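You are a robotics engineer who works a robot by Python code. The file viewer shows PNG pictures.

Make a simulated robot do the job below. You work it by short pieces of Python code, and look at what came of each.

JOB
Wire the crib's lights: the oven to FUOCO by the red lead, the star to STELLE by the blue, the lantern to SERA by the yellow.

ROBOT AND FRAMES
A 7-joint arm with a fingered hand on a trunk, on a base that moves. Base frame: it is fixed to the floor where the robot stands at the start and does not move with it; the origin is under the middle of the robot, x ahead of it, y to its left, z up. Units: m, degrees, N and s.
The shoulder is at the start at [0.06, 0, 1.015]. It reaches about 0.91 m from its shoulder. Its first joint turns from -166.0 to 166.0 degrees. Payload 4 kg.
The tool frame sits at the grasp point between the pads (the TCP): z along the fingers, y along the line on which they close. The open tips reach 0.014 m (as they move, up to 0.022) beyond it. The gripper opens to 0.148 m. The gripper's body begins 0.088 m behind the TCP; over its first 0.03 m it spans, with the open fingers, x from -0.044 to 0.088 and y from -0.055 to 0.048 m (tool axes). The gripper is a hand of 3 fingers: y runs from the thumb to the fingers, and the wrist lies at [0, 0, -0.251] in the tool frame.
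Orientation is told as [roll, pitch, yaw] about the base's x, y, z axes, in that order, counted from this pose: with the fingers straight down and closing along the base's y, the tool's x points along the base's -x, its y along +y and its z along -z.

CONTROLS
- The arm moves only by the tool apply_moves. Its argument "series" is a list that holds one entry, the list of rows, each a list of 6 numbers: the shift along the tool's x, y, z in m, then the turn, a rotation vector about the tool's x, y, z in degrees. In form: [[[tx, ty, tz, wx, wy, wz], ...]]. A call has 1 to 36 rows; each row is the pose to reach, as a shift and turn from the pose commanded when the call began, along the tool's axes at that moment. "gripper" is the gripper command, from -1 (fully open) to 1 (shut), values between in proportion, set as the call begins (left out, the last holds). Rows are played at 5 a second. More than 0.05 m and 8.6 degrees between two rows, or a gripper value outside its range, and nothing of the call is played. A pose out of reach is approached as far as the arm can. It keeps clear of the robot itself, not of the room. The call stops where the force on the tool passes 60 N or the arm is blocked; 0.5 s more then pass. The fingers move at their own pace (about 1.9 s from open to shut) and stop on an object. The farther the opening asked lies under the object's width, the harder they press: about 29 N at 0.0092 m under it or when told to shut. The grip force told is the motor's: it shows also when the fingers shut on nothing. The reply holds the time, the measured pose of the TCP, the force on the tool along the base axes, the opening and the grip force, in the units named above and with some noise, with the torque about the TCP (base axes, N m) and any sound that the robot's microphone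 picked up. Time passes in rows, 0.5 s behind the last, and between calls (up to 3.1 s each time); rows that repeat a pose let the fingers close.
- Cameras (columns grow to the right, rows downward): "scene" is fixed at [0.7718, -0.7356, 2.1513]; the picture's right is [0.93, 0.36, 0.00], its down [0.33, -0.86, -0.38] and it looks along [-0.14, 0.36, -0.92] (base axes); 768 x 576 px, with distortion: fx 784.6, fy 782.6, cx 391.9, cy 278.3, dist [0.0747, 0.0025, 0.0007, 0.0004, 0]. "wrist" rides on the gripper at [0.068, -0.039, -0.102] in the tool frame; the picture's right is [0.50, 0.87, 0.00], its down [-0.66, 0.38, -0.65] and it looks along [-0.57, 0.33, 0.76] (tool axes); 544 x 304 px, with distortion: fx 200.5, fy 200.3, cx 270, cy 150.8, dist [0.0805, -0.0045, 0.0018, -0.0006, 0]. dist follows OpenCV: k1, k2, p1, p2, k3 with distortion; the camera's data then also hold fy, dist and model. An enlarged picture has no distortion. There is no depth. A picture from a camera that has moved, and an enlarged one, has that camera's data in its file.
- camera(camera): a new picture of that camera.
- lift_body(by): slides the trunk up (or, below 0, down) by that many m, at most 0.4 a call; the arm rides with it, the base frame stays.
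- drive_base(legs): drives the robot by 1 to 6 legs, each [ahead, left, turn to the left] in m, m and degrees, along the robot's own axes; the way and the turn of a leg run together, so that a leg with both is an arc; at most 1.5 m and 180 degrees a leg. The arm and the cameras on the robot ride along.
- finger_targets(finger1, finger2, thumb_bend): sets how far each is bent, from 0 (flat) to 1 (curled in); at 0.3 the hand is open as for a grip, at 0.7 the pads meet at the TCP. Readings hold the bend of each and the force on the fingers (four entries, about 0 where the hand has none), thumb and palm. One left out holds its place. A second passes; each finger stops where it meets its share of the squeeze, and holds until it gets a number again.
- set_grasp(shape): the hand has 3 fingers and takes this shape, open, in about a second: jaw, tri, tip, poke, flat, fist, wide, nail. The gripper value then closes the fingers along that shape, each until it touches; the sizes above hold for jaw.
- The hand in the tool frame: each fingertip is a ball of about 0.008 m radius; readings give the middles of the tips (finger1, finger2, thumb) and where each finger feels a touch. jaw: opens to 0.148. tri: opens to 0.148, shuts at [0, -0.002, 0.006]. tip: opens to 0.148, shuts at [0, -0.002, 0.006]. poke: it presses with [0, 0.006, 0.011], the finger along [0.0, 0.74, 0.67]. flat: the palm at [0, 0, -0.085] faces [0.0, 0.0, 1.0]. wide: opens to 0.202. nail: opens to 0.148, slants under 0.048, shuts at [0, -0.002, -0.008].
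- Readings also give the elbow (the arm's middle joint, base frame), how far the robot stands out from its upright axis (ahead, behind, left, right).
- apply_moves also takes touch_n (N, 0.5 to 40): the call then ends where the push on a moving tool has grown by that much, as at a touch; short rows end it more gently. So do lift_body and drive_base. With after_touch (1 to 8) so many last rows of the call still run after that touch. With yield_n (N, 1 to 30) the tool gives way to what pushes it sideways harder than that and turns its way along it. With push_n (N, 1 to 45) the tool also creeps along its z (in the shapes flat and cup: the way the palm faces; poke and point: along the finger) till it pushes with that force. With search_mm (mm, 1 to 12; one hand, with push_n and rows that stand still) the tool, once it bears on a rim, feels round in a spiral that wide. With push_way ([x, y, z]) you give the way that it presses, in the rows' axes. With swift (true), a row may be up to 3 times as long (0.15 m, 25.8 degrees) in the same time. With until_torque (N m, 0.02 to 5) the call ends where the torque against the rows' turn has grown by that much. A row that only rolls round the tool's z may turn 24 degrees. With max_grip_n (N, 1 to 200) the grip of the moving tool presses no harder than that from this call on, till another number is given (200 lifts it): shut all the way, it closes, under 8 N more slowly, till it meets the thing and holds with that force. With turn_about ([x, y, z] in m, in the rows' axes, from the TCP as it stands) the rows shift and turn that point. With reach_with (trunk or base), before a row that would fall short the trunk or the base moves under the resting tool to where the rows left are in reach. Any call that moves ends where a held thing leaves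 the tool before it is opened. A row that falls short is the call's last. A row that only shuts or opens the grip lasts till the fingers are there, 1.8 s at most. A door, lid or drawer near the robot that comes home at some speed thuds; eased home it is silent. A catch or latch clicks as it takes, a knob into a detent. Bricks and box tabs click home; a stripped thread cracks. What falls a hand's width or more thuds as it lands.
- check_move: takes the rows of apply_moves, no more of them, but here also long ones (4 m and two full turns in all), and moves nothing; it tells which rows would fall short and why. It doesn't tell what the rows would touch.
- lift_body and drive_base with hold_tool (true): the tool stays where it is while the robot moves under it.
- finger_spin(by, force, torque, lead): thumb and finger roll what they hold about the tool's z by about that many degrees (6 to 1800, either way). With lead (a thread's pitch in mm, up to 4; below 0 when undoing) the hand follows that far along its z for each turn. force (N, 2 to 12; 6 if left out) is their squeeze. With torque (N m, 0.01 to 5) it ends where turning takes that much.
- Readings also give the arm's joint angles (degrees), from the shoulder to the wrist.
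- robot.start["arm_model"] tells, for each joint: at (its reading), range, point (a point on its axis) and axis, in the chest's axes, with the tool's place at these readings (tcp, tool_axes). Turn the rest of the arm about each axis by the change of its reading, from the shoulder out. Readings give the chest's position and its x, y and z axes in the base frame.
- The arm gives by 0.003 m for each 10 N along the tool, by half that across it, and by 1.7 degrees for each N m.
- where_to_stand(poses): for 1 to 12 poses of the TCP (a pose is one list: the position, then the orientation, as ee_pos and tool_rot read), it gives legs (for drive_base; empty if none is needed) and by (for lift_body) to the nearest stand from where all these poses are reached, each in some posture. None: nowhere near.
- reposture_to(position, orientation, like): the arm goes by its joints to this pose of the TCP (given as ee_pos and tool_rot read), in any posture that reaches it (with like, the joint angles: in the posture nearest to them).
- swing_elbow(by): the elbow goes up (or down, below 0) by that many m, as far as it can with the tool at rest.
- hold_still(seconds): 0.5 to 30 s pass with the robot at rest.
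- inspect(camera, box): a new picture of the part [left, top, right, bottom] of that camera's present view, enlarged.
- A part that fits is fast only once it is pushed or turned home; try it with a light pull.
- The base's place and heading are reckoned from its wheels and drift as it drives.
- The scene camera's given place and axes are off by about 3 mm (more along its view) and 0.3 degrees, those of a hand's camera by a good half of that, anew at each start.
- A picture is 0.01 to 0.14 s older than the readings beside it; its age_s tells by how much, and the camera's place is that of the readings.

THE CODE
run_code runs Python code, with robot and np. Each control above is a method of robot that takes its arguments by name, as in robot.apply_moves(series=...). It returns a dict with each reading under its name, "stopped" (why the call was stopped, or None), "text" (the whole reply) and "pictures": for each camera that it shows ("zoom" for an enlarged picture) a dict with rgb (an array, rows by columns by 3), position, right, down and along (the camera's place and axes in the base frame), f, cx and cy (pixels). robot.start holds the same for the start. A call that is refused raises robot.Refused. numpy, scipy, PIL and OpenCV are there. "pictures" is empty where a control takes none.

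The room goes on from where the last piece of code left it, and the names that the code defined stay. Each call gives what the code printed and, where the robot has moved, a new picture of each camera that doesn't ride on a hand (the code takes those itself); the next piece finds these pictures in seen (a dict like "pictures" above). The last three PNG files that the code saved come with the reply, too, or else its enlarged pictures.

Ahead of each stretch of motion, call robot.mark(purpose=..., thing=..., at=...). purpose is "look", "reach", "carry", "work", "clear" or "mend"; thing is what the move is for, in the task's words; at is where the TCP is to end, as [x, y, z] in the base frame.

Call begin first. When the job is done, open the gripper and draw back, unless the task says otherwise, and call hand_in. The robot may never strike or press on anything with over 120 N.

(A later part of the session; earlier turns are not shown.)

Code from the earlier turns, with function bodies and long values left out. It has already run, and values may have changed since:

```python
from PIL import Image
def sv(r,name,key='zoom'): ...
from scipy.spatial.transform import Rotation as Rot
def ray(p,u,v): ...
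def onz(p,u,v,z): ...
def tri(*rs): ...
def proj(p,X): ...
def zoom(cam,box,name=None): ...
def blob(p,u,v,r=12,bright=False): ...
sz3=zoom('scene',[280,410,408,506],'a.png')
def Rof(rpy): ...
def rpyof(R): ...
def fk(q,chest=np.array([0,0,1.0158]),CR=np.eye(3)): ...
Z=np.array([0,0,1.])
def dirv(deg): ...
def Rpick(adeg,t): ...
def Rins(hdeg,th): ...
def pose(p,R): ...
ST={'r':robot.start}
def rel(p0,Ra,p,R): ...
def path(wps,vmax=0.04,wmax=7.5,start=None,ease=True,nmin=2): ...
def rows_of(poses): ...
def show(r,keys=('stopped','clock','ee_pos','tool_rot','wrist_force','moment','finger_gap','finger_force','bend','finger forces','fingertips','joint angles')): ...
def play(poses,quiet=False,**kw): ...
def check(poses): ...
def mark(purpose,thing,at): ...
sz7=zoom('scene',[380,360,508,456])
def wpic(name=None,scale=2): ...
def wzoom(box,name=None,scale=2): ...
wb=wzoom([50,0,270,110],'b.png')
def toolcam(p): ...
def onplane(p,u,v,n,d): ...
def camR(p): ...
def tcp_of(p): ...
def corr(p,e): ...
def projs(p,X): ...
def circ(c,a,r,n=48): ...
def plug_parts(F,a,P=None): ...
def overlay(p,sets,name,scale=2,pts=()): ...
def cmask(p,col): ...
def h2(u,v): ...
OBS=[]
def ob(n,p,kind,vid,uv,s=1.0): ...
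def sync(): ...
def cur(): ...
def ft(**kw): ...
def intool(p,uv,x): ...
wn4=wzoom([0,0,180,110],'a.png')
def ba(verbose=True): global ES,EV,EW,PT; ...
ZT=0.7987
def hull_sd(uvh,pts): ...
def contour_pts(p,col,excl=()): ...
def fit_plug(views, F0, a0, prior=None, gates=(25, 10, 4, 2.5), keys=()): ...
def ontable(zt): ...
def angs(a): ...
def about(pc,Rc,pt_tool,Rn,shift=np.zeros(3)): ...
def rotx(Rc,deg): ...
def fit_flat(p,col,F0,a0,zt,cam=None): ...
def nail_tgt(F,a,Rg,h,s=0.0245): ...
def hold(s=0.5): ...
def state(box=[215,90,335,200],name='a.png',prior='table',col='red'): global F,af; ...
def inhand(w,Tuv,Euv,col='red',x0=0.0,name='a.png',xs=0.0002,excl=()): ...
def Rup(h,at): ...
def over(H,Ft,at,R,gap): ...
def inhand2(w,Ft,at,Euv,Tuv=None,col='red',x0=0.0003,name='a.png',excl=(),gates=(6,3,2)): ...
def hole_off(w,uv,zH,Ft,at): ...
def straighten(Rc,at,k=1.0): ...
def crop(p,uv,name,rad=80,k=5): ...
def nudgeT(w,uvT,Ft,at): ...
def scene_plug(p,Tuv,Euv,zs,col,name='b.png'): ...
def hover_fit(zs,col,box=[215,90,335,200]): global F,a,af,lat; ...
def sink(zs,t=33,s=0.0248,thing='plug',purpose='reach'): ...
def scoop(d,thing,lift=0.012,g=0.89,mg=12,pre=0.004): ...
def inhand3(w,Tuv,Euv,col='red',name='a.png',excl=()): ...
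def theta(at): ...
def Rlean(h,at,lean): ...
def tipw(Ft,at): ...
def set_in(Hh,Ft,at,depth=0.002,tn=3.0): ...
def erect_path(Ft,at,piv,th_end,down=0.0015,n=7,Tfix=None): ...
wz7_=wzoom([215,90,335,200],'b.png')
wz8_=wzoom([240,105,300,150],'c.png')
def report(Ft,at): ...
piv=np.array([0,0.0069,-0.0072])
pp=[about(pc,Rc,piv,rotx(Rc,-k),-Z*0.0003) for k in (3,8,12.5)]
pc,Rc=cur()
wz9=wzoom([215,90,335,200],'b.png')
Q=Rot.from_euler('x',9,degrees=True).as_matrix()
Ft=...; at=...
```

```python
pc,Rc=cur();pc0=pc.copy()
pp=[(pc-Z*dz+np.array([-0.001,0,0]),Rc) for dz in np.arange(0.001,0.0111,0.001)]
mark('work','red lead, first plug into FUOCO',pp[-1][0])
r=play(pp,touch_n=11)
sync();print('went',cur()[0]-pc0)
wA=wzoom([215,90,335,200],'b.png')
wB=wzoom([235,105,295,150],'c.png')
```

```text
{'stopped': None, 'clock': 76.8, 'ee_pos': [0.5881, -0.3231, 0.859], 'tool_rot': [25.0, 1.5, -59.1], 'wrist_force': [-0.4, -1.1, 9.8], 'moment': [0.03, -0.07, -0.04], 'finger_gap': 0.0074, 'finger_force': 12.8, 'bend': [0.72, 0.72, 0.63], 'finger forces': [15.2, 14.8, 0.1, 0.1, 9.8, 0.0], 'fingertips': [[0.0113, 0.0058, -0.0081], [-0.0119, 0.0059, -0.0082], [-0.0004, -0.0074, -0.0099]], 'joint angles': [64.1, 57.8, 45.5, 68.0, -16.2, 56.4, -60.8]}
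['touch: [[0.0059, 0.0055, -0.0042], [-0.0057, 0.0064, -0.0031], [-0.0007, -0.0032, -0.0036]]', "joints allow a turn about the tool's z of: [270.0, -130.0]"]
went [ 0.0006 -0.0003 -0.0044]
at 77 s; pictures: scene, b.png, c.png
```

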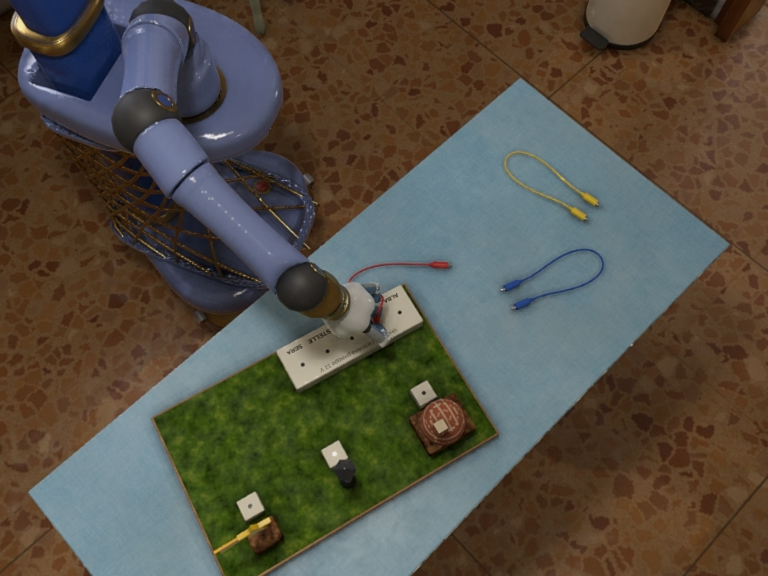

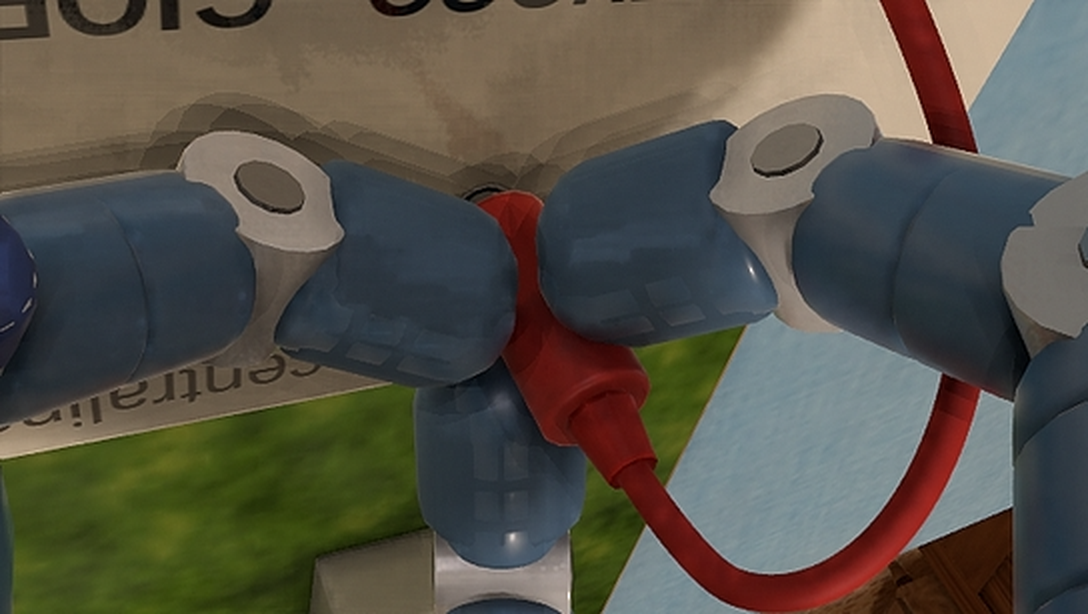

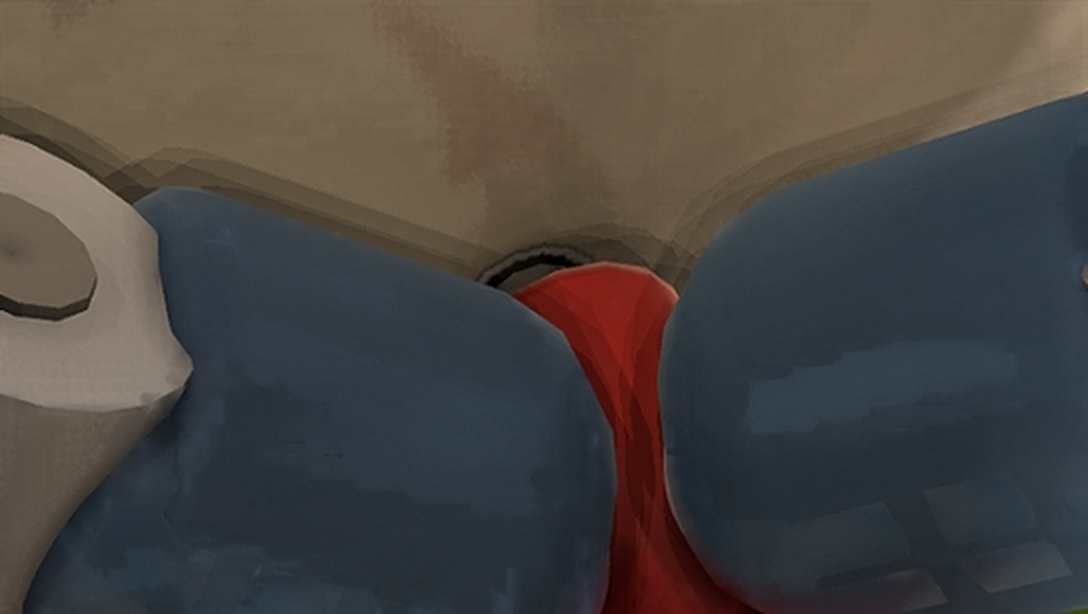

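```python
pc,Rc=cur();pc0=pc.copy()
pp=[(pc-Z*dz,Rc) for dz in np.arange(0.0015,0.0121,0.0015)]
mark('work','red lead, first plug into FUOCO',pp[-1][0])
r=play(pp,touch_n=10)
sync();print('went',cur()[0]-pc0)
wA=wzoom([215,90,335,200],'b.png')
wB=wzoom([235,105,295,150],'c.png')
```

```text
{'stopped': "stopped in row 8: the force on the tool changed by as much as was asked; the commanded pose now lies on the row's line, as far along as the tool got", 'clock': 79.1, 'ee_pos': [0.5884, -0.3234, 0.8528], 'tool_rot': [24.9, 1.6, -59.1], 'wrist_force': [-2.1, -0.2, 2.9], 'moment': [-0.02, 0.02, -0.01], 'finger_gap': 0.0072, 'finger_force': 12.8, 'bend': [0.72, 0.72, 0.89], 'finger forces': [12.6, 11.8, 0.1, 0.1, 12.0, 0.0], 'fingertips': [[0.0118, 0.0059, -0.0073], [-0.0118, 0.0056, -0.0069], [0.0002, -0.0071, -0.0117]], 'joint angles': [63.9, 58.1, 45.2, 68.1, -16.2, 56.1, -60.9]}
['touch: [[0.0055, 0.0062, -0.0042], [-0.0052, 0.0061, -0.0043], [0.0003, -0.0025, -0.0037]]', "joints allow a turn about the tool's z of: [270.0, -130.0]", 'heard: snap', "stopped in row 8: the force on the tool changed by as much as was asked; the commanded pose now lies on the row's line, as far along as the tool got"]
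went [-0.001  -0.0008 -0.0081]
at 79 s; pictures: scene, b.png, c.png
```

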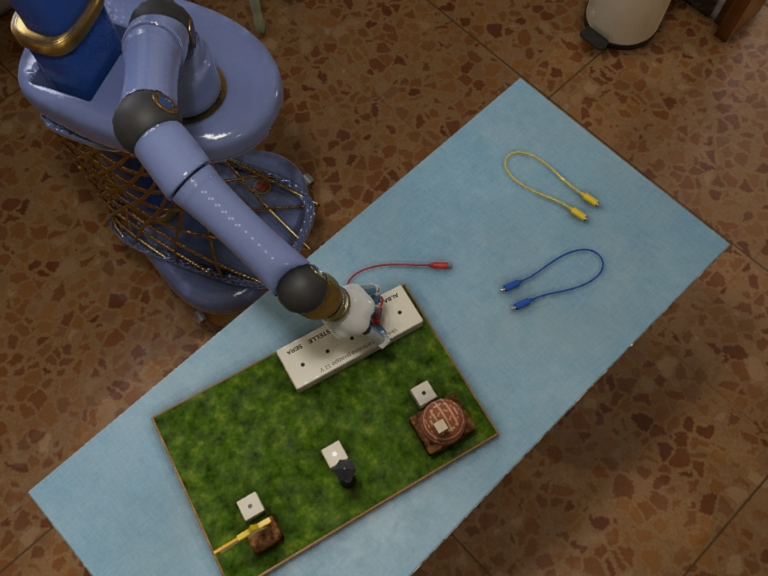

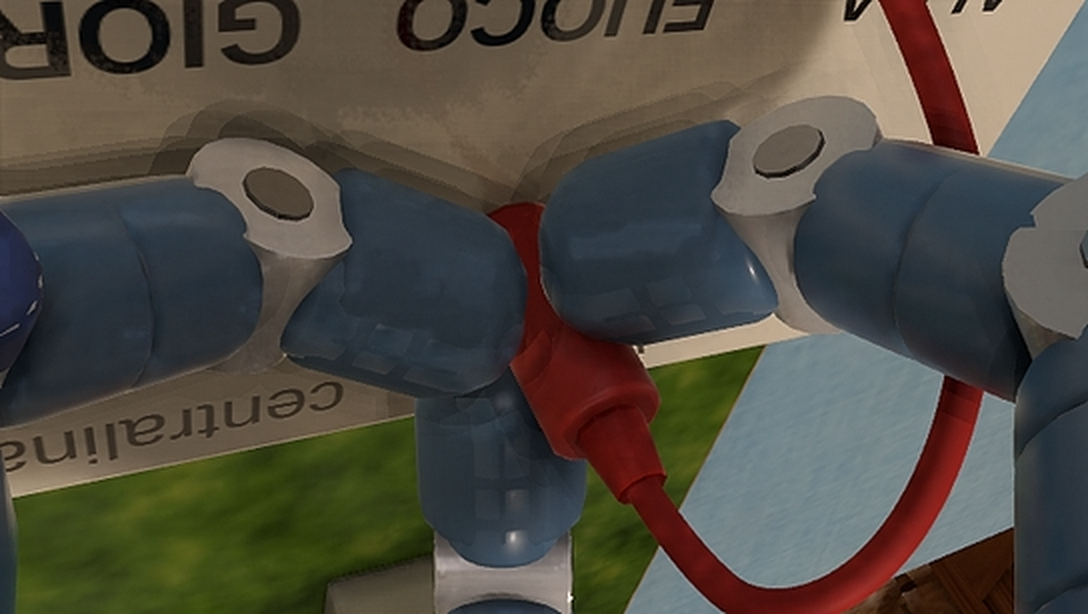

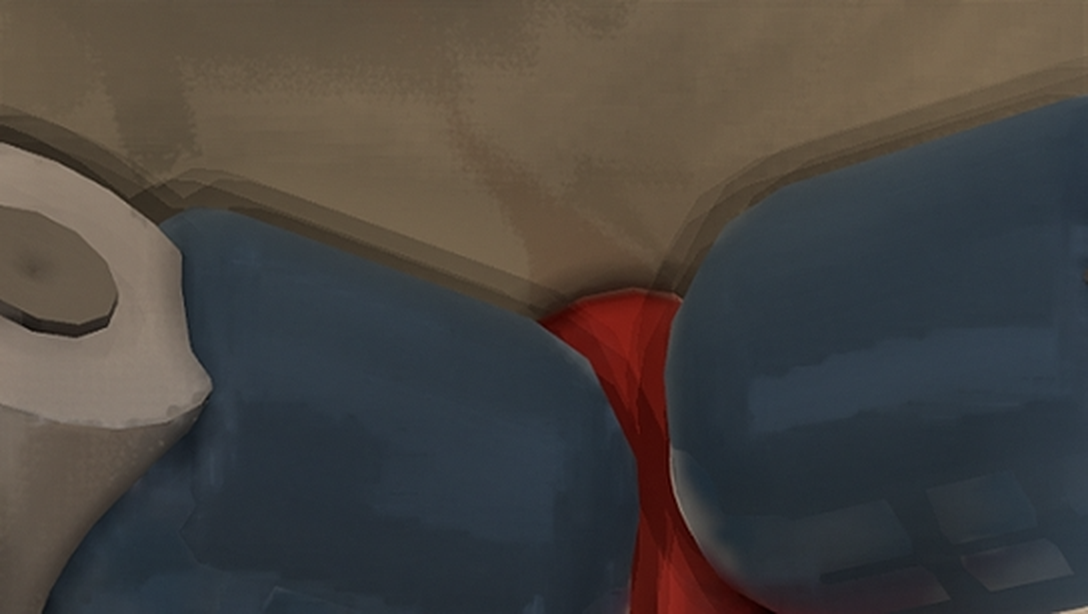

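```python
def pull(thing,dz=0.0035):
    pc,Rc=cur()
    pp=[(pc+Z*z,Rc) for z in (dz*0.4,dz*0.8,dz,dz,dz)]
    mark('work',thing+': light pull',pp[-1][0])
    r=play(pp);sync();print('went',cur()[0]-pc);return r
r=pull('red lead in FUOCO',0.0035)
wB=wzoom([235,105,295,150],'c.png')
wA=wzoom([215,90,335,200])
Ft,at=inhand2(wA,Ft-0.002*at,at,h2(640,485),x0=0.0001,excl=[(200,103,265,178),(262,100,330,170)]);report(Ft,at)
```

```text
{'stopped': None, 'clock': 80.1, 'ee_pos': [0.5893, -0.3228, 0.8533], 'tool_rot': [24.9, 1.7, -59.1], 'wrist_force': [-2.3, -0.6, 0.2], 'moment': [-0.02, 0.0, 0.0], 'finger_gap': 0.0069, 'finger_force': 12.1, 'bend': [0.72, 0.72, 0.88], 'finger forces': [12.0, 11.1, 0.1, 0.1, 11.7, 0.0], 'fingertips': [[0.0119, 0.0048, -0.007], [-0.0117, 0.0049, -0.0073], [0.0003, -0.0079, -0.011]], 'joint angles': [63.9, 58.1, 45.2, 68.0, -16.1, 56.2, -60.9]}
['mean force: [-2.25, -0.46, -0.35]', 'touch: [[0.0056, 0.0053, -0.0046], [-0.0054, 0.0062, -0.0043], [-0.0003, -0.0015, -0.0044]]', "joints allow a turn about the tool's z of: [270.0, -130.0]"]
went [-0.0006 -0.0003  0.0018]
fit [ 0.0002 -0.0009  0.0091] [ 0.0116 -0.4571  0.8893] [(127, 0.82)] theta 27.203921472060212 side 0.6618021054383
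F [ 0.5897 -0.322   0.8441] T [ 0.5893 -0.3219  0.8366] axis [-0.0576  0.0131 -0.9983]
touch [(0.015, 0.0056, 0.0007), (0.0152, -0.0054, -0.0002), (0.0117, -0.0004, 0.0067)]
tip [(0.0168, 0.0119, 0.0023), (0.0174, -0.0117, 0.0023), (0.0147, 0.0003, 0.0154)]
at 80 s; pictures: scene, c.png, a.png
```

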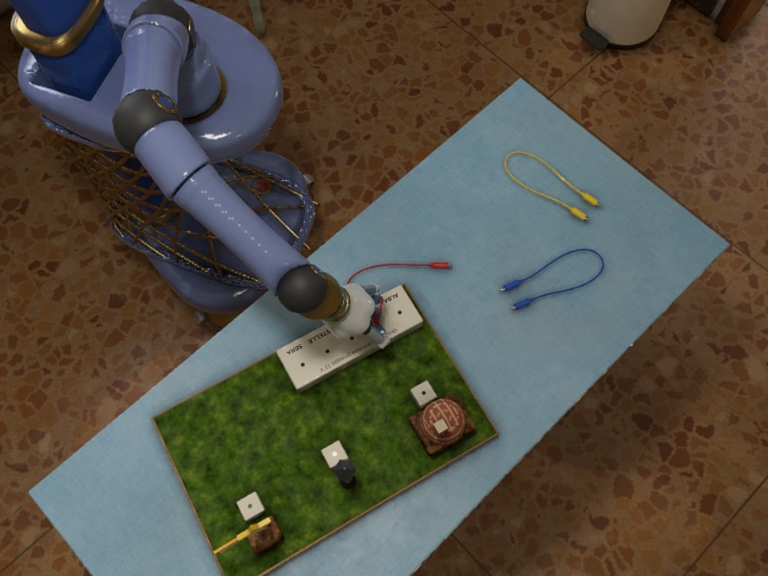

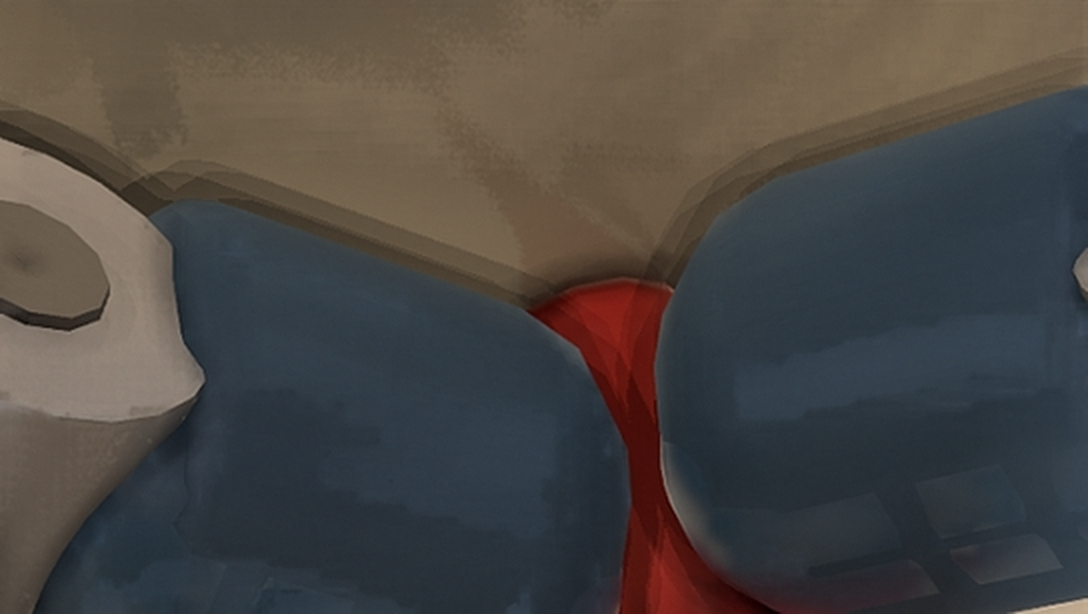

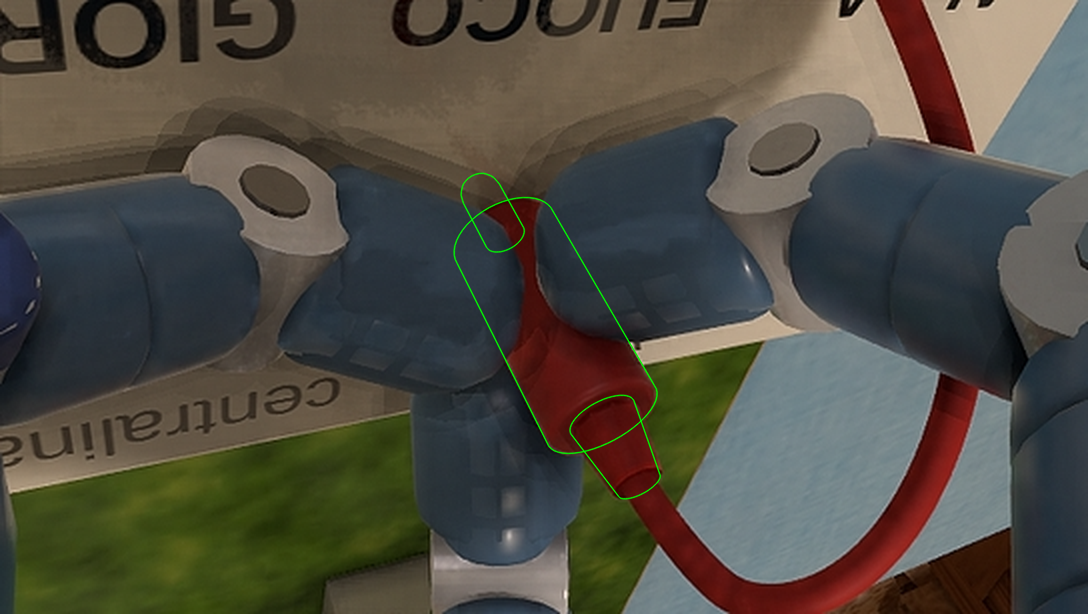

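```python
r=pull('red lead in FUOCO',0.003)
wA=wzoom([215,90,335,200])
Ft,at=inhand2(wA,Ft+0.001*at,at,h2(634,478),x0=0.0001,excl=[(200,103,265,178),(262,100,330,170)]);report(Ft,at)
sB=zoom('scene',[335,220,463,316],'c.png')
```

```text
{'stopped': None, 'clock': 81.6, 'ee_pos': [0.5885, -0.323, 0.8546], 'tool_rot': [24.7, 1.7, -59.0], 'wrist_force': [-2.7, -0.1, -0.6], 'moment': [0.01, 0.03, 0.0], 'finger_gap': 0.0049, 'finger_force': 6.7, 'bend': [0.72, 0.72, 0.63], 'finger forces': [8.0, 7.9, 0.1, 0.1, 7.7, 0.0], 'fingertips': [[0.0127, 0.0039, -0.0057], [-0.0121, 0.0034, -0.0053], [-0.0005, -0.008, -0.0103]], 'joint angles': [63.9, 57.9, 45.2, 68.0, -16.1, 56.4, -60.8]}
['mean force: [-2.05, -0.83, -0.18]', 'touch: [[0.0056, 0.0052, -0.0043], [-0.0062, 0.0042, -0.0038], [-0.0002, -0.0028, -0.002]]', "joints allow a turn about the tool's z of: [270.0, -130.0]"]
went [ 0.0005 -0.0011  0.0012]
fit [ 0.0003 -0.0021  0.0106] [ 0.0266 -0.4835  0.8749] [(121, 0.83)] theta 28.924571885570145 side 1.5228429874048643
F [ 0.5897 -0.3232  0.8434] T [ 0.589  -0.3231  0.8359] axis [-0.0928  0.0117 -0.9956]
touch [(0.0165, 0.0058, 0.0008), (0.0159, -0.0061, 0.0014), (0.0107, -0.0002, 0.0067)]
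tip [(0.0169, 0.0129, 0.0026), (0.0169, -0.0119, 0.0029), (0.0155, -0.0004, 0.0153)]
at 82 s; pictures: scene, a.png, c.png
```

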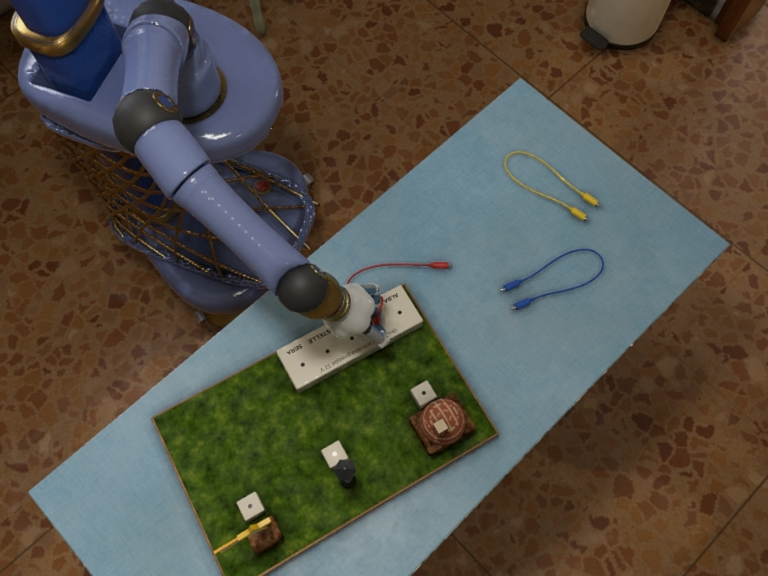

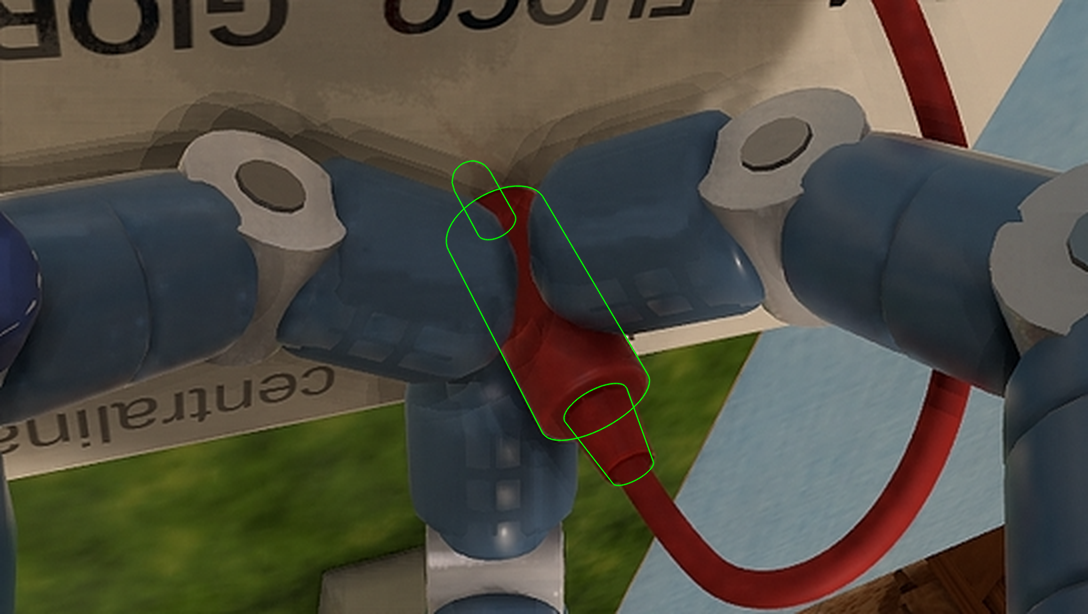

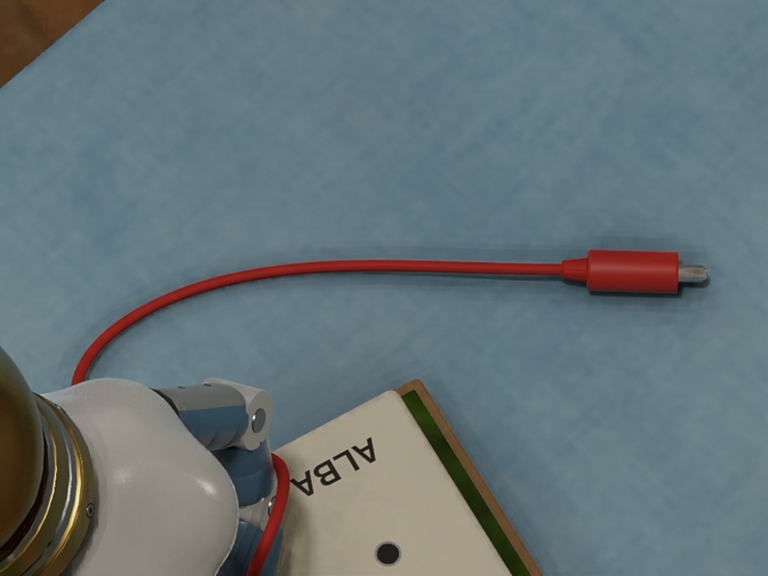

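```python
def pull(thing,dz=0.009,tn=3.0):
    pc,Rc=cur()
    pp=[(pc+Z*z,Rc) for z in np.arange(0.0015,dz+1e-4,0.0015)]
    mark('work',thing+': light pull',pp[-1][0])
    r=play(pp,touch_n=tn);sync();print('went',cur()[0]-pc);return r
r=pull('red lead in FUOCO')
wA=wzoom([215,90,335,200],'b.png')
```

```text
{'stopped': None, 'clock': 83.3, 'ee_pos': [0.5898, -0.3239, 0.8653], 'tool_rot': [24.7, 1.6, -59.1], 'wrist_force': [-0.7, 0.0, 0.7], 'moment': [-0.01, 0.0, -0.01], 'finger_gap': 0.0027, 'finger_force': 1.0, 'bend': [0.72, 0.72, 0.63], 'finger forces': [4.3, 3.7, 0.0, 0.0, 1.2, 0.0], 'fingertips': [[0.0127, 0.0046, -0.0058], [-0.0121, 0.0034, -0.0053], [-0.0002, -0.0077, -0.0089]], 'joint angles': [63.9, 57.3, 45.4, 67.4, -15.7, 57.3, -60.8]}
['touch: [[0.0066, 0.0051, -0.0019], [-0.0053, 0.0046, -0.0021], [0.0003, -0.0027, -0.001]]', "joints allow a turn about the tool's z of: [260.0, -130.0]"]
went [0.0018 0.0011 0.0108]
at 83 s; pictures: scene, b.png
```

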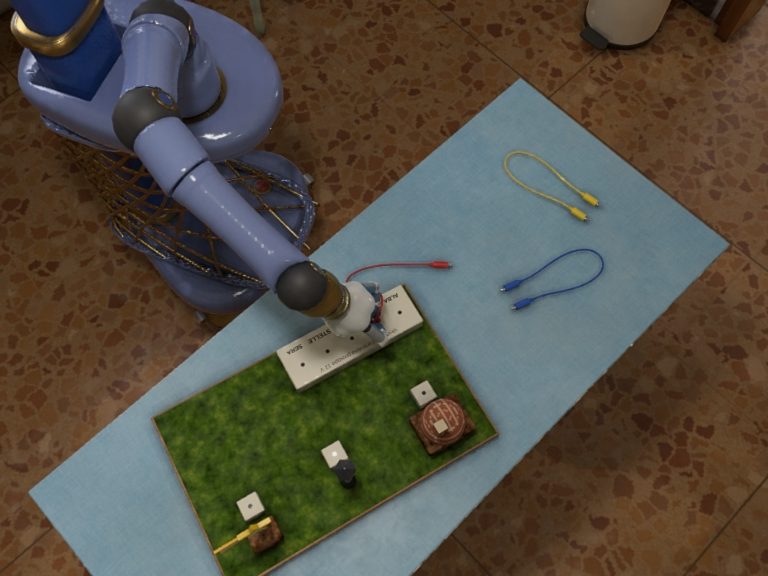

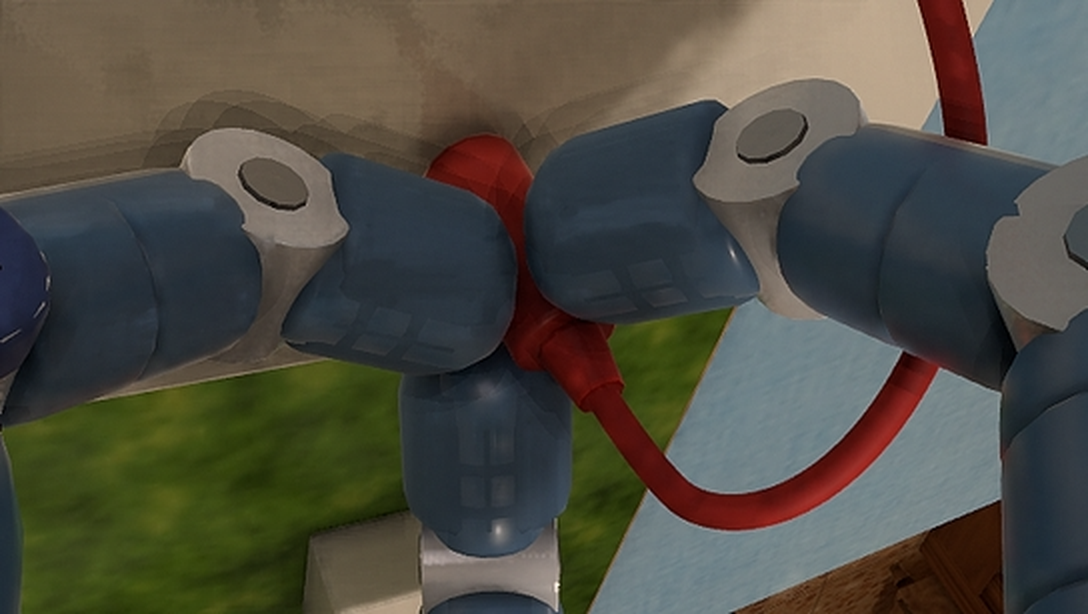

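```python
pc,Rc=cur();h_=dirv(-150)
tg=pc+Z*0.085+h_*0.012+np.array([0,0.02,0])
pp=[(pc,Rc),(pc+Z*0.002,Rc)]+path([(pc+Z*0.04+h_*0.012,Rc),(tg,Rpick(-170,-12))],vmax=0.03,start=(pc+Z*0.002,Rc))
mark('clear','red lead, first plug',tg)
r=play(pp,gripper=0.6)
sync()
wC=wpic('b.png')
sB=zoom('scene',[335,220,463,316],'c.png')
```

```text
{'stopped': None, 'clock': 86.2, 'ee_pos': [0.5793, -0.3067, 0.9515], 'tool_rot': [12.2, 0.0, -80.1], 'wrist_force': [0.2, -0.2, -0.8], 'moment': [-0.02, 0.01, -0.03], 'finger_gap': 0.0301, 'finger_force': 0.1, 'bend': [0.67, 0.67, 0.55], 'finger forces': [0.0, 0.0, 0.1, 0.0, 0.0, 0.1], 'fingertips': [[0.0194, 0.0121, -0.0089], [-0.0207, 0.0121, -0.0072], [0.0003, -0.0231, -0.0083]], 'joint angles': [53.3, 43.7, 35.5, 66.6, -17.8, 66.3, -32.1]}
["joints allow a turn about the tool's z of: [230.0, -160.0]"]
at 86 s; pictures: scene, b.png, c.png
```

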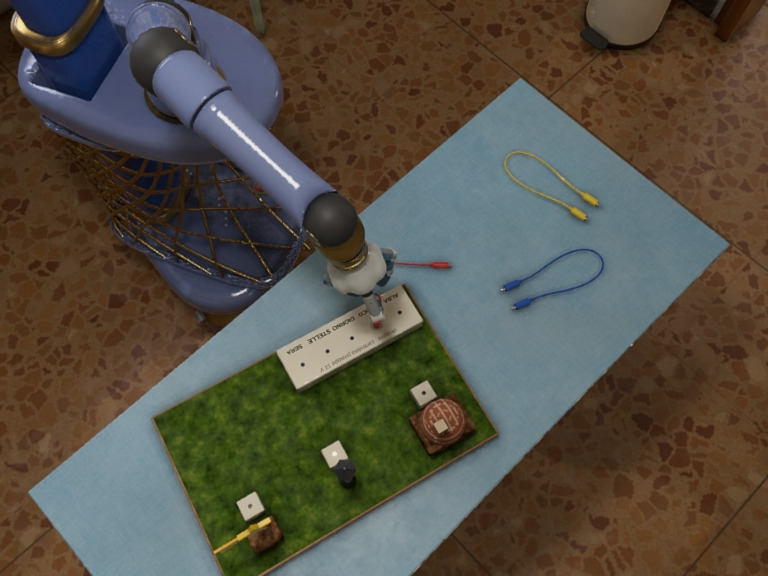

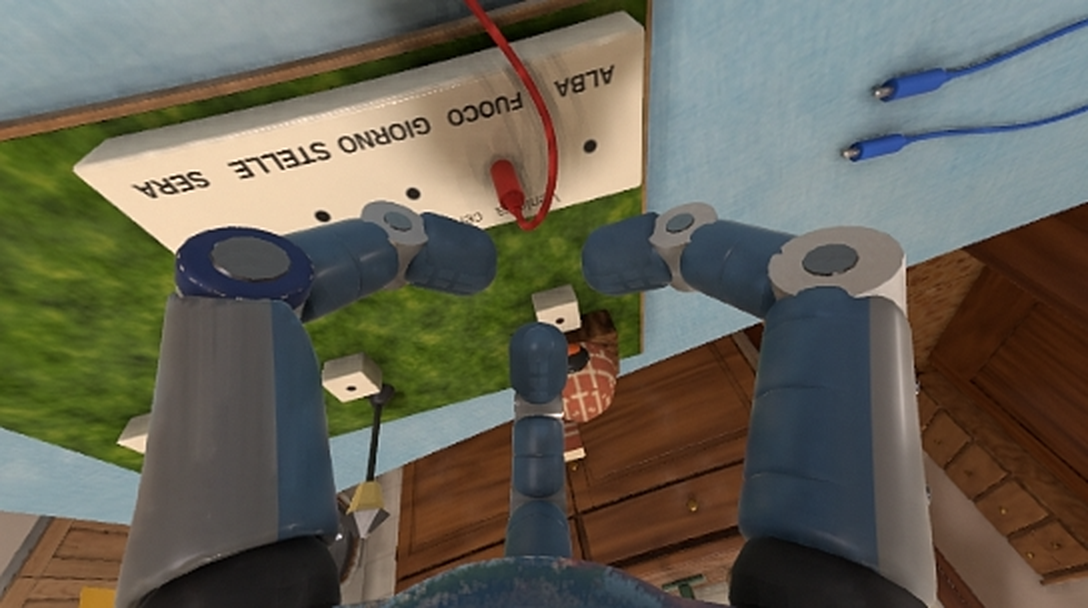

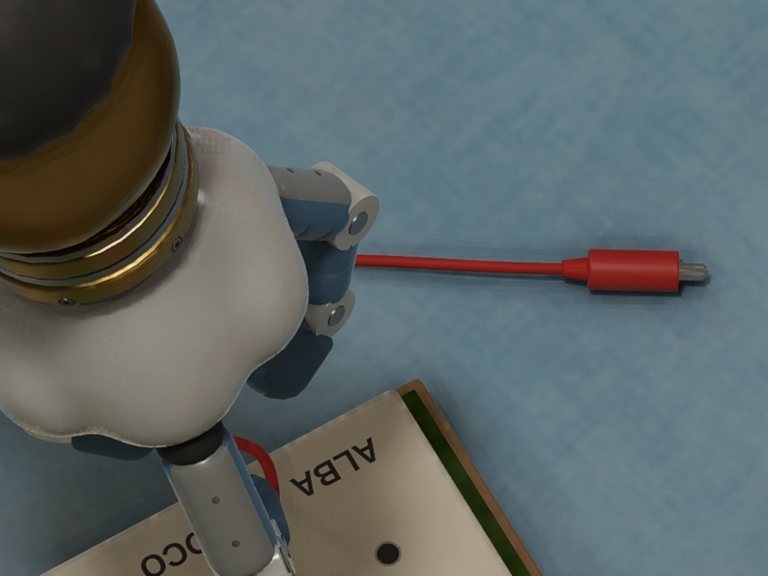

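```python
wD=wzoom([130,130,350,280],'a.png')
wE=wzoom([400,10,520,100],'b.png')
FB,aB=scene_plug(sB,(700,272),(565,268),ZT,'red',name='c.png')
```

```text
scene plug [ 0.6655 -0.1509  0.8052] (20.2, 0.0) [(187, 1.07)] len 0.0420385262977929
at 86 s; pictures: a.png, b.png, c.png
```

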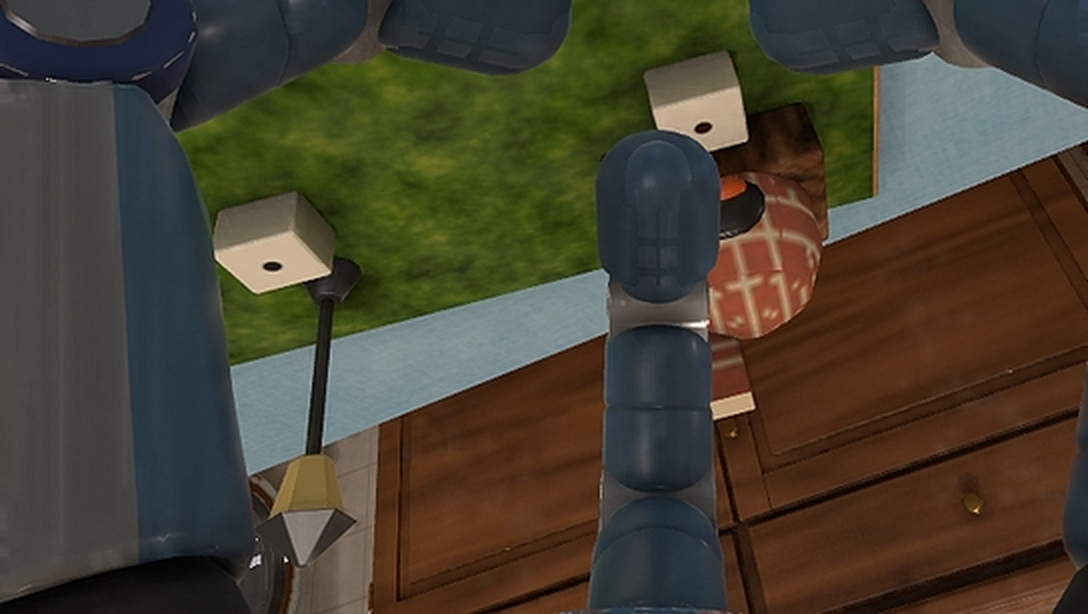

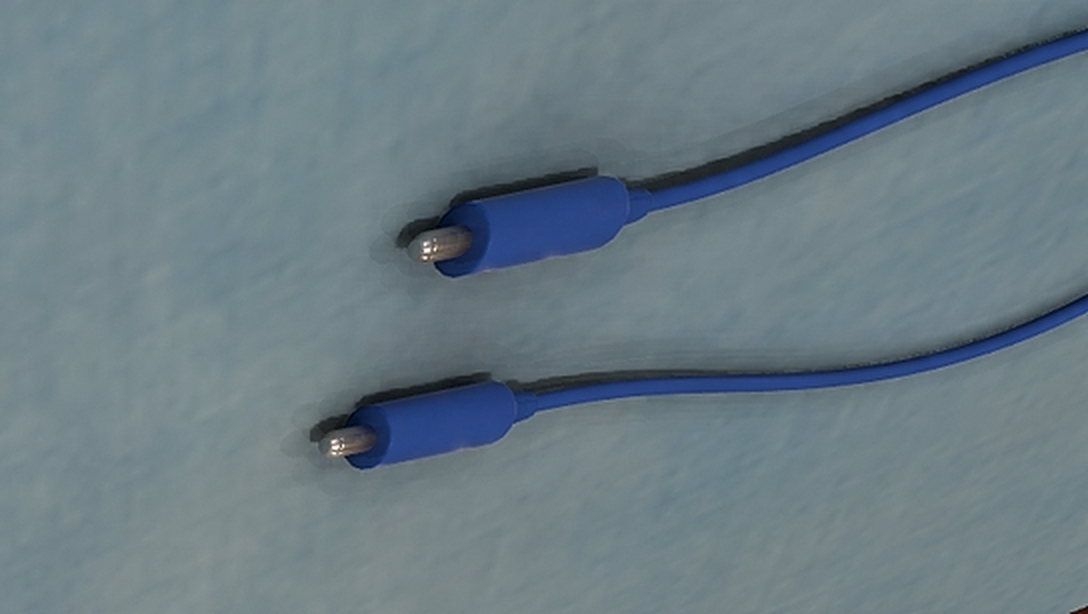

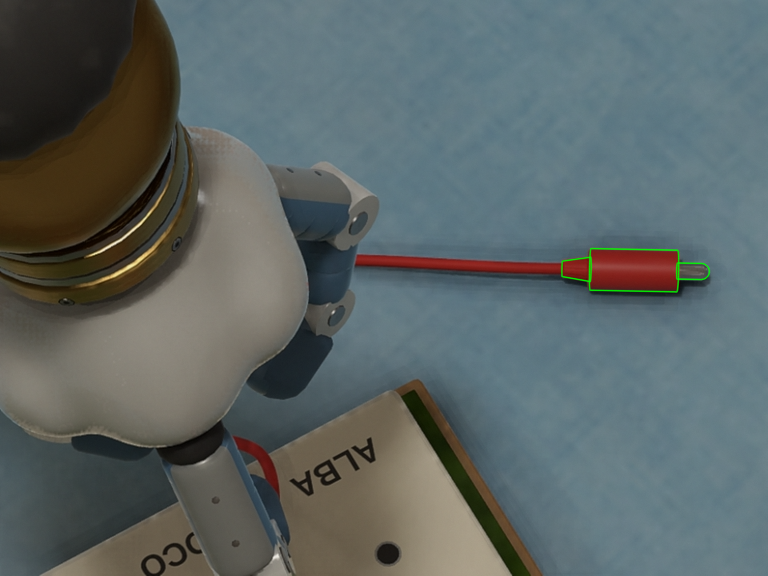

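```python
ob('lantern',wD,'w',30,h2(272,266),0.5);ob('oven',wD,'w',30,h2(703,127),0.5)
ob('b1T',wE,'w',30,h2(426,247),1.0);ob('b2T',wE,'w',30,h2(334,445),1.0);ob('b1E',wE,'w',30,h2(647,200),1.2);ob('b2E',wE,'w',30,h2(533,403),1.2)
for n,uv in [('ALBA',(589,146)),('GIORNO',(413,193)),('STELLE',(322,216))]: ob(n,wC,'w',30,blob(wC,*h2(*uv),r=6),0.3)
ba()
qs3=corr(sz3,ES);qw=corr(wD,EW);qs7=corr(sz7,ES);qb=corr(wb,EW)
print('lantern top',tri(ray(qs3,387,351),ray(qw,*h2(303,565))))
print('chimney',tri(ray(qs7,363,397),ray(qb,*h2(68,110))))
print('dome top',onz(qs7,375,370,0.88),'oven base corners',onz(qs7,175,358,0.835),onz(qs7,442,197,0.835))
print('mouth',tri(ray(qs7,305,248),ray(qb,*h2(345,190))))
print('dome top',tri(ray(qs7,378,372),ray(qb,*h2(178,180))))
print('board',tri(ray(corr(wn4,EW),*h2(576,345)),ray(qb,*h2(926,338))))
Rg=Rpick(20.2,33);hov=nail_tgt(FB,aB,Rg,ZT+0.023,s=0.025)
for via in ([Rpick(120,0),Rpick(60,22)],[Rpick(-110,0),Rpick(-40,20)]):
    pp=[(np.array([0.6,-0.25,0.96]),via[0]),(hov+Z*0.05,via[1]),(hov,Rg)]
    check(pp)
```

```text
cost 202.3915553970984 97 ES [ 0.0008  0.0023  0.0046  0.0027  0.0044 -0.004 ] EW [ 0.0008 -0.001   0.0006  0.0037 -0.0013  0.0032] sdEW [0.0004 0.0005 0.0007 0.0013 0.0013 0.0017]
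STELLE [ 0.5294 -0.3969  0.8445] [0.0006 0.0005 0.0006]
GIORNO [ 0.5594 -0.3595  0.8444] [0.0006 0.0004 0.0006]
FUOCO [ 0.5897 -0.3222  0.8446] [0.0006 0.0004 0.0005]
ALBA [ 0.6198 -0.2848  0.8445] [0.0006 0.0004 0.0005]
SERA [ 0.4991 -0.4342  0.8445] [0.0006 0.0006 0.0006]
oven [ 0.7092 -0.4035  0.8366] [0.0007 0.0006 0.0006]
lantern [ 0.6079 -0.553   0.8368] [0.0007 0.0008 0.0006]
star [ 0.5143 -0.6768  0.8367] [0.0009 0.001  0.0006]
r1T [ 0.5807 -0.159   0.8052] [0.0006 0.0005 0.0006]
r2T [ 0.6202 -0.1529  0.8053] [0.0007 0.0004 0.0005]
r1E [ 0.5736 -0.1165  0.8052] [0.0006 0.0005 0.0006]
r2E [ 0.6135 -0.1103  0.8052] [0.0007 0.0005 0.0005]
b1T [ 0.7743 -0.1621  0.8052] [0.001  0.0006 0.0006]
b2T [ 0.8034 -0.1897  0.8053] [0.001  0.0006 0.0006]
b1E [ 0.8038 -0.13    0.8053] [0.001  0.0007 0.0006]
b2E [ 0.8327 -0.158   0.8053] [0.0011 0.0007 0.0006]
rim [ 0.6049 -0.2214  0.8125] [0.0007 0.0004 0.0007]
foot [ 0.604  -0.2167  0.7983] [0.0012 0.0007 0.0016]
big STELLE w 20 [-0.0496  3.1584]
big lantern w 20 [-1.214  -2.1579]
big lantern w 30 [3.0331 2.486 ]
big ALBA w 30 [-0.0075  2.3097]
big GIORNO w 30 [0.4295 3.0818]
big STELLE w 30 [-2.332  -8.9011]
lantern top (array([ 0.6425, -0.5813,  0.9358]), [0.0004, 0.0004])
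chimney (array([ 0.7555, -0.4638,  0.9134]), [0.001, 0.001])
dome top [ 0.7563 -0.4478  0.88  ] oven base corners [ 0.7024 -0.4548  0.835 ] [ 0.7567 -0.3842  0.835 ]
mouth (array([ 0.7266, -0.4181,  0.8597]), [0.0002, 0.0002])
dome top (array([ 0.7581, -0.45  ,  0.891 ]), [0.0009, 0.0009])
board (array([ 0.6023, -0.235 ,  0.8161]), [0.0009, 0.0009])
every row is in reach
fingertips at the last pose, as now bent (base frame): [[0.649, -0.18, 0.822], [0.635, -0.142, 0.822], [0.669, -0.151, 0.841]]
every row is in reach
fingertips at the last pose, as now bent (base frame): [[0.649, -0.18, 0.822], [0.635, -0.142, 0.822], [0.669, -0.151, 0.841]]
at 86 s; pictures: scene
```

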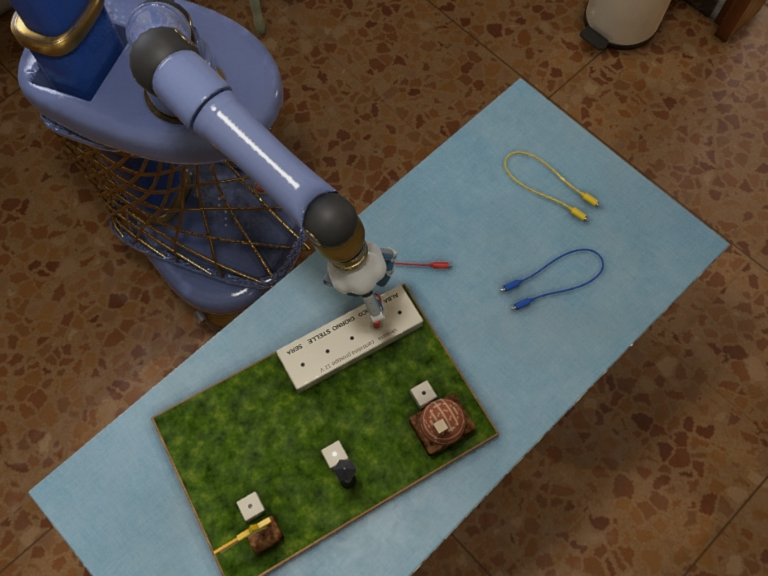

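```python
OBS[:]=[o for o in OBS if not(o[0]=='STELLE' and o[3]==30)]
ba(False);print(ES,EW);print({k:PT[k] for k in ('STELLE','SERA','oven','lantern','star')})
mark('reach','red lead, second plug',cur()[0])
r=robot.drive_base(legs=[[0.22,0.0,0.0]],hold_tool=True);ST['r']=r;show(r);print(r['robot x, y, heading'],r['chest position'],r['stands out'])
wC2=sync();print(cur()[0],rpyof(cur()[1]))
Image.fromarray(wC2['rgb']).resize((1088,608),Image.LANCZOS).save('b.png')
```

```text
[ 0.0021  0.0014  0.0054  0.0022  0.0035 -0.0038] [ 0.0009 -0.001   0.0007  0.0038 -0.0014  0.0018]
{'STELLE': array([ 0.5292, -0.3965,  0.8443]), 'SERA': array([ 0.4991, -0.4339,  0.8444]), 'oven': array([ 0.7092, -0.4032,  0.8368]), 'lantern': array([ 0.608 , -0.5527,  0.8371]), 'star': array([ 0.5144, -0.6764,  0.8369])}
{'stopped': None, 'clock': 91.1, 'ee_pos': [0.572, -0.3065, 0.9512], 'tool_rot': [12.2, -0.1, -80.1], 'wrist_force': [-0.7, 0.1, -0.2], 'moment': [0.01, 0.01, -0.01], 'finger_gap': 0.0301, 'finger_force': 0.0, 'bend': [0.67, 0.67, 0.55], 'finger forces': [0.1, 0.0, 0.0, 0.0, 0.1, 0.0], 'fingertips': [[0.0194, 0.0121, -0.0089], [-0.0207, 0.0121, -0.0072], [0.0003, -0.0231, -0.0083]], 'joint angles': [88.8, 15.7, 42.7, 109.8, -0.4, 51.9, -57.5]}
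[0.2117, 0.003, -0.2] [0.2136, 0.0008, 1.0152] [0.404, 0.324, 0.314, 0.373]
[ 0.5707 -0.3068  0.9517] [ 12.2047   0.0754 -80.1751]
at 91 s; pictures: scene, b.png
```

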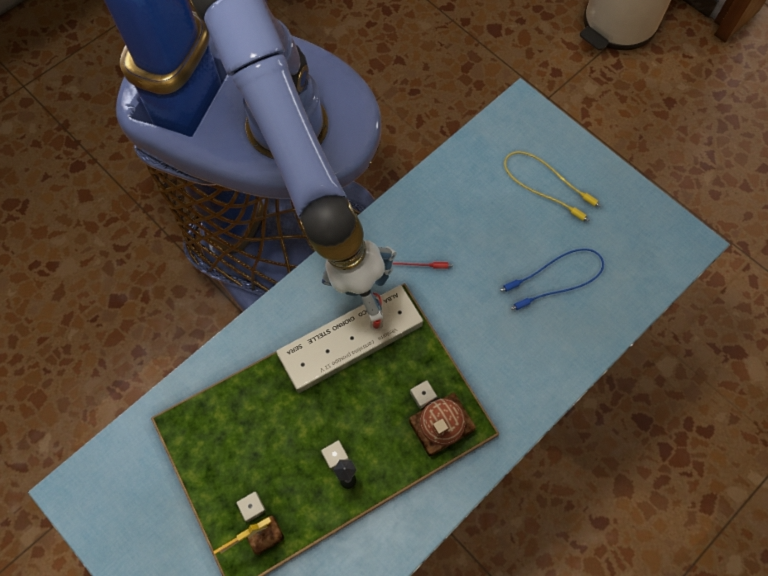

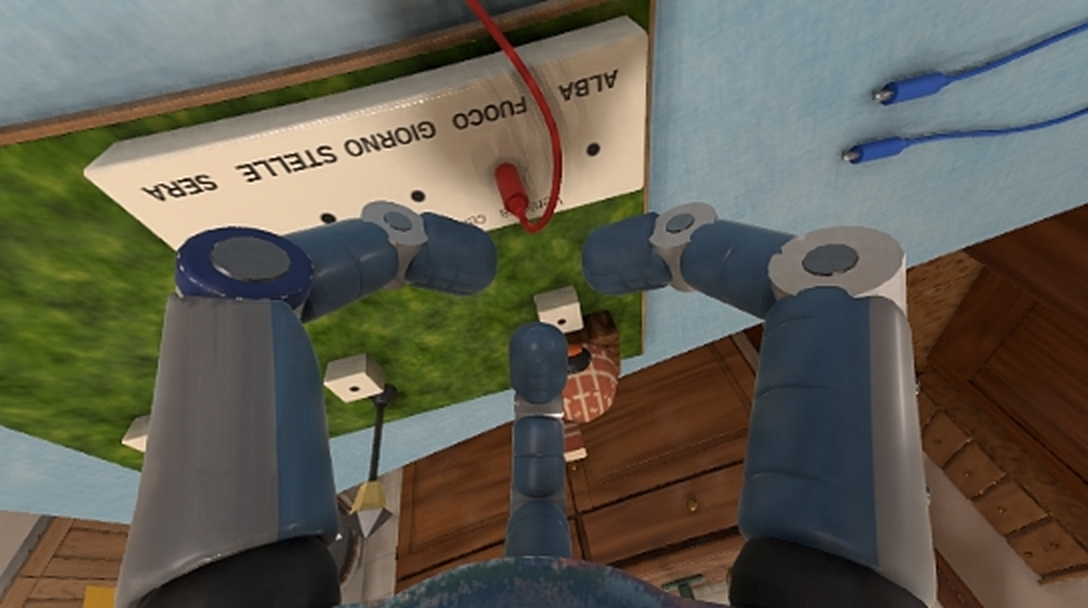

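```python
import inspect as _i
wD=wpic('a.png');sync()
sD=robot.camera(camera='scene')['pictures']['scene']
Image.fromarray(sD['rgb']).resize((1536,1152),Image.LANCZOS).save('b.png')
q=corr(wD,EW)
for n in PT: print(n,np.round(projs(q,PT[n])[0],1))
print(cur()[0],rpyof(cur()[1]), sD['position'], sD['along'])
```

```text
STELLE [168.2 111.5]
GIORNO [212.1 100.3]
FUOCO [255.1  88.9]
ALBA [298.3  76.8]
SERA [122.6 123. ]
oven [282.6 161.6]
lantern [180.3 195.4]
star [ 86.2 223.6]
r1T [ 371.6 -122. ]
r2T [400.2 -77.2]
r1E [ 436.3 -243.5]
r2E [ 462.2 -170.4]
b1T [439.   49.9]
b2T [423.4  79.6]
b1E [475.  41.]
b2E [454.7  72.2]
rim [325.9  -1.5]
foot [323.9 -10.6]
[ 0.5707 -0.3068  0.9517] [ 12.2047   0.0754 -80.1751] [ 0.7718 -0.7356  2.1513] [-0.1373  0.3555 -0.9245]
at 91 s; pictures: a.png, b.png
```

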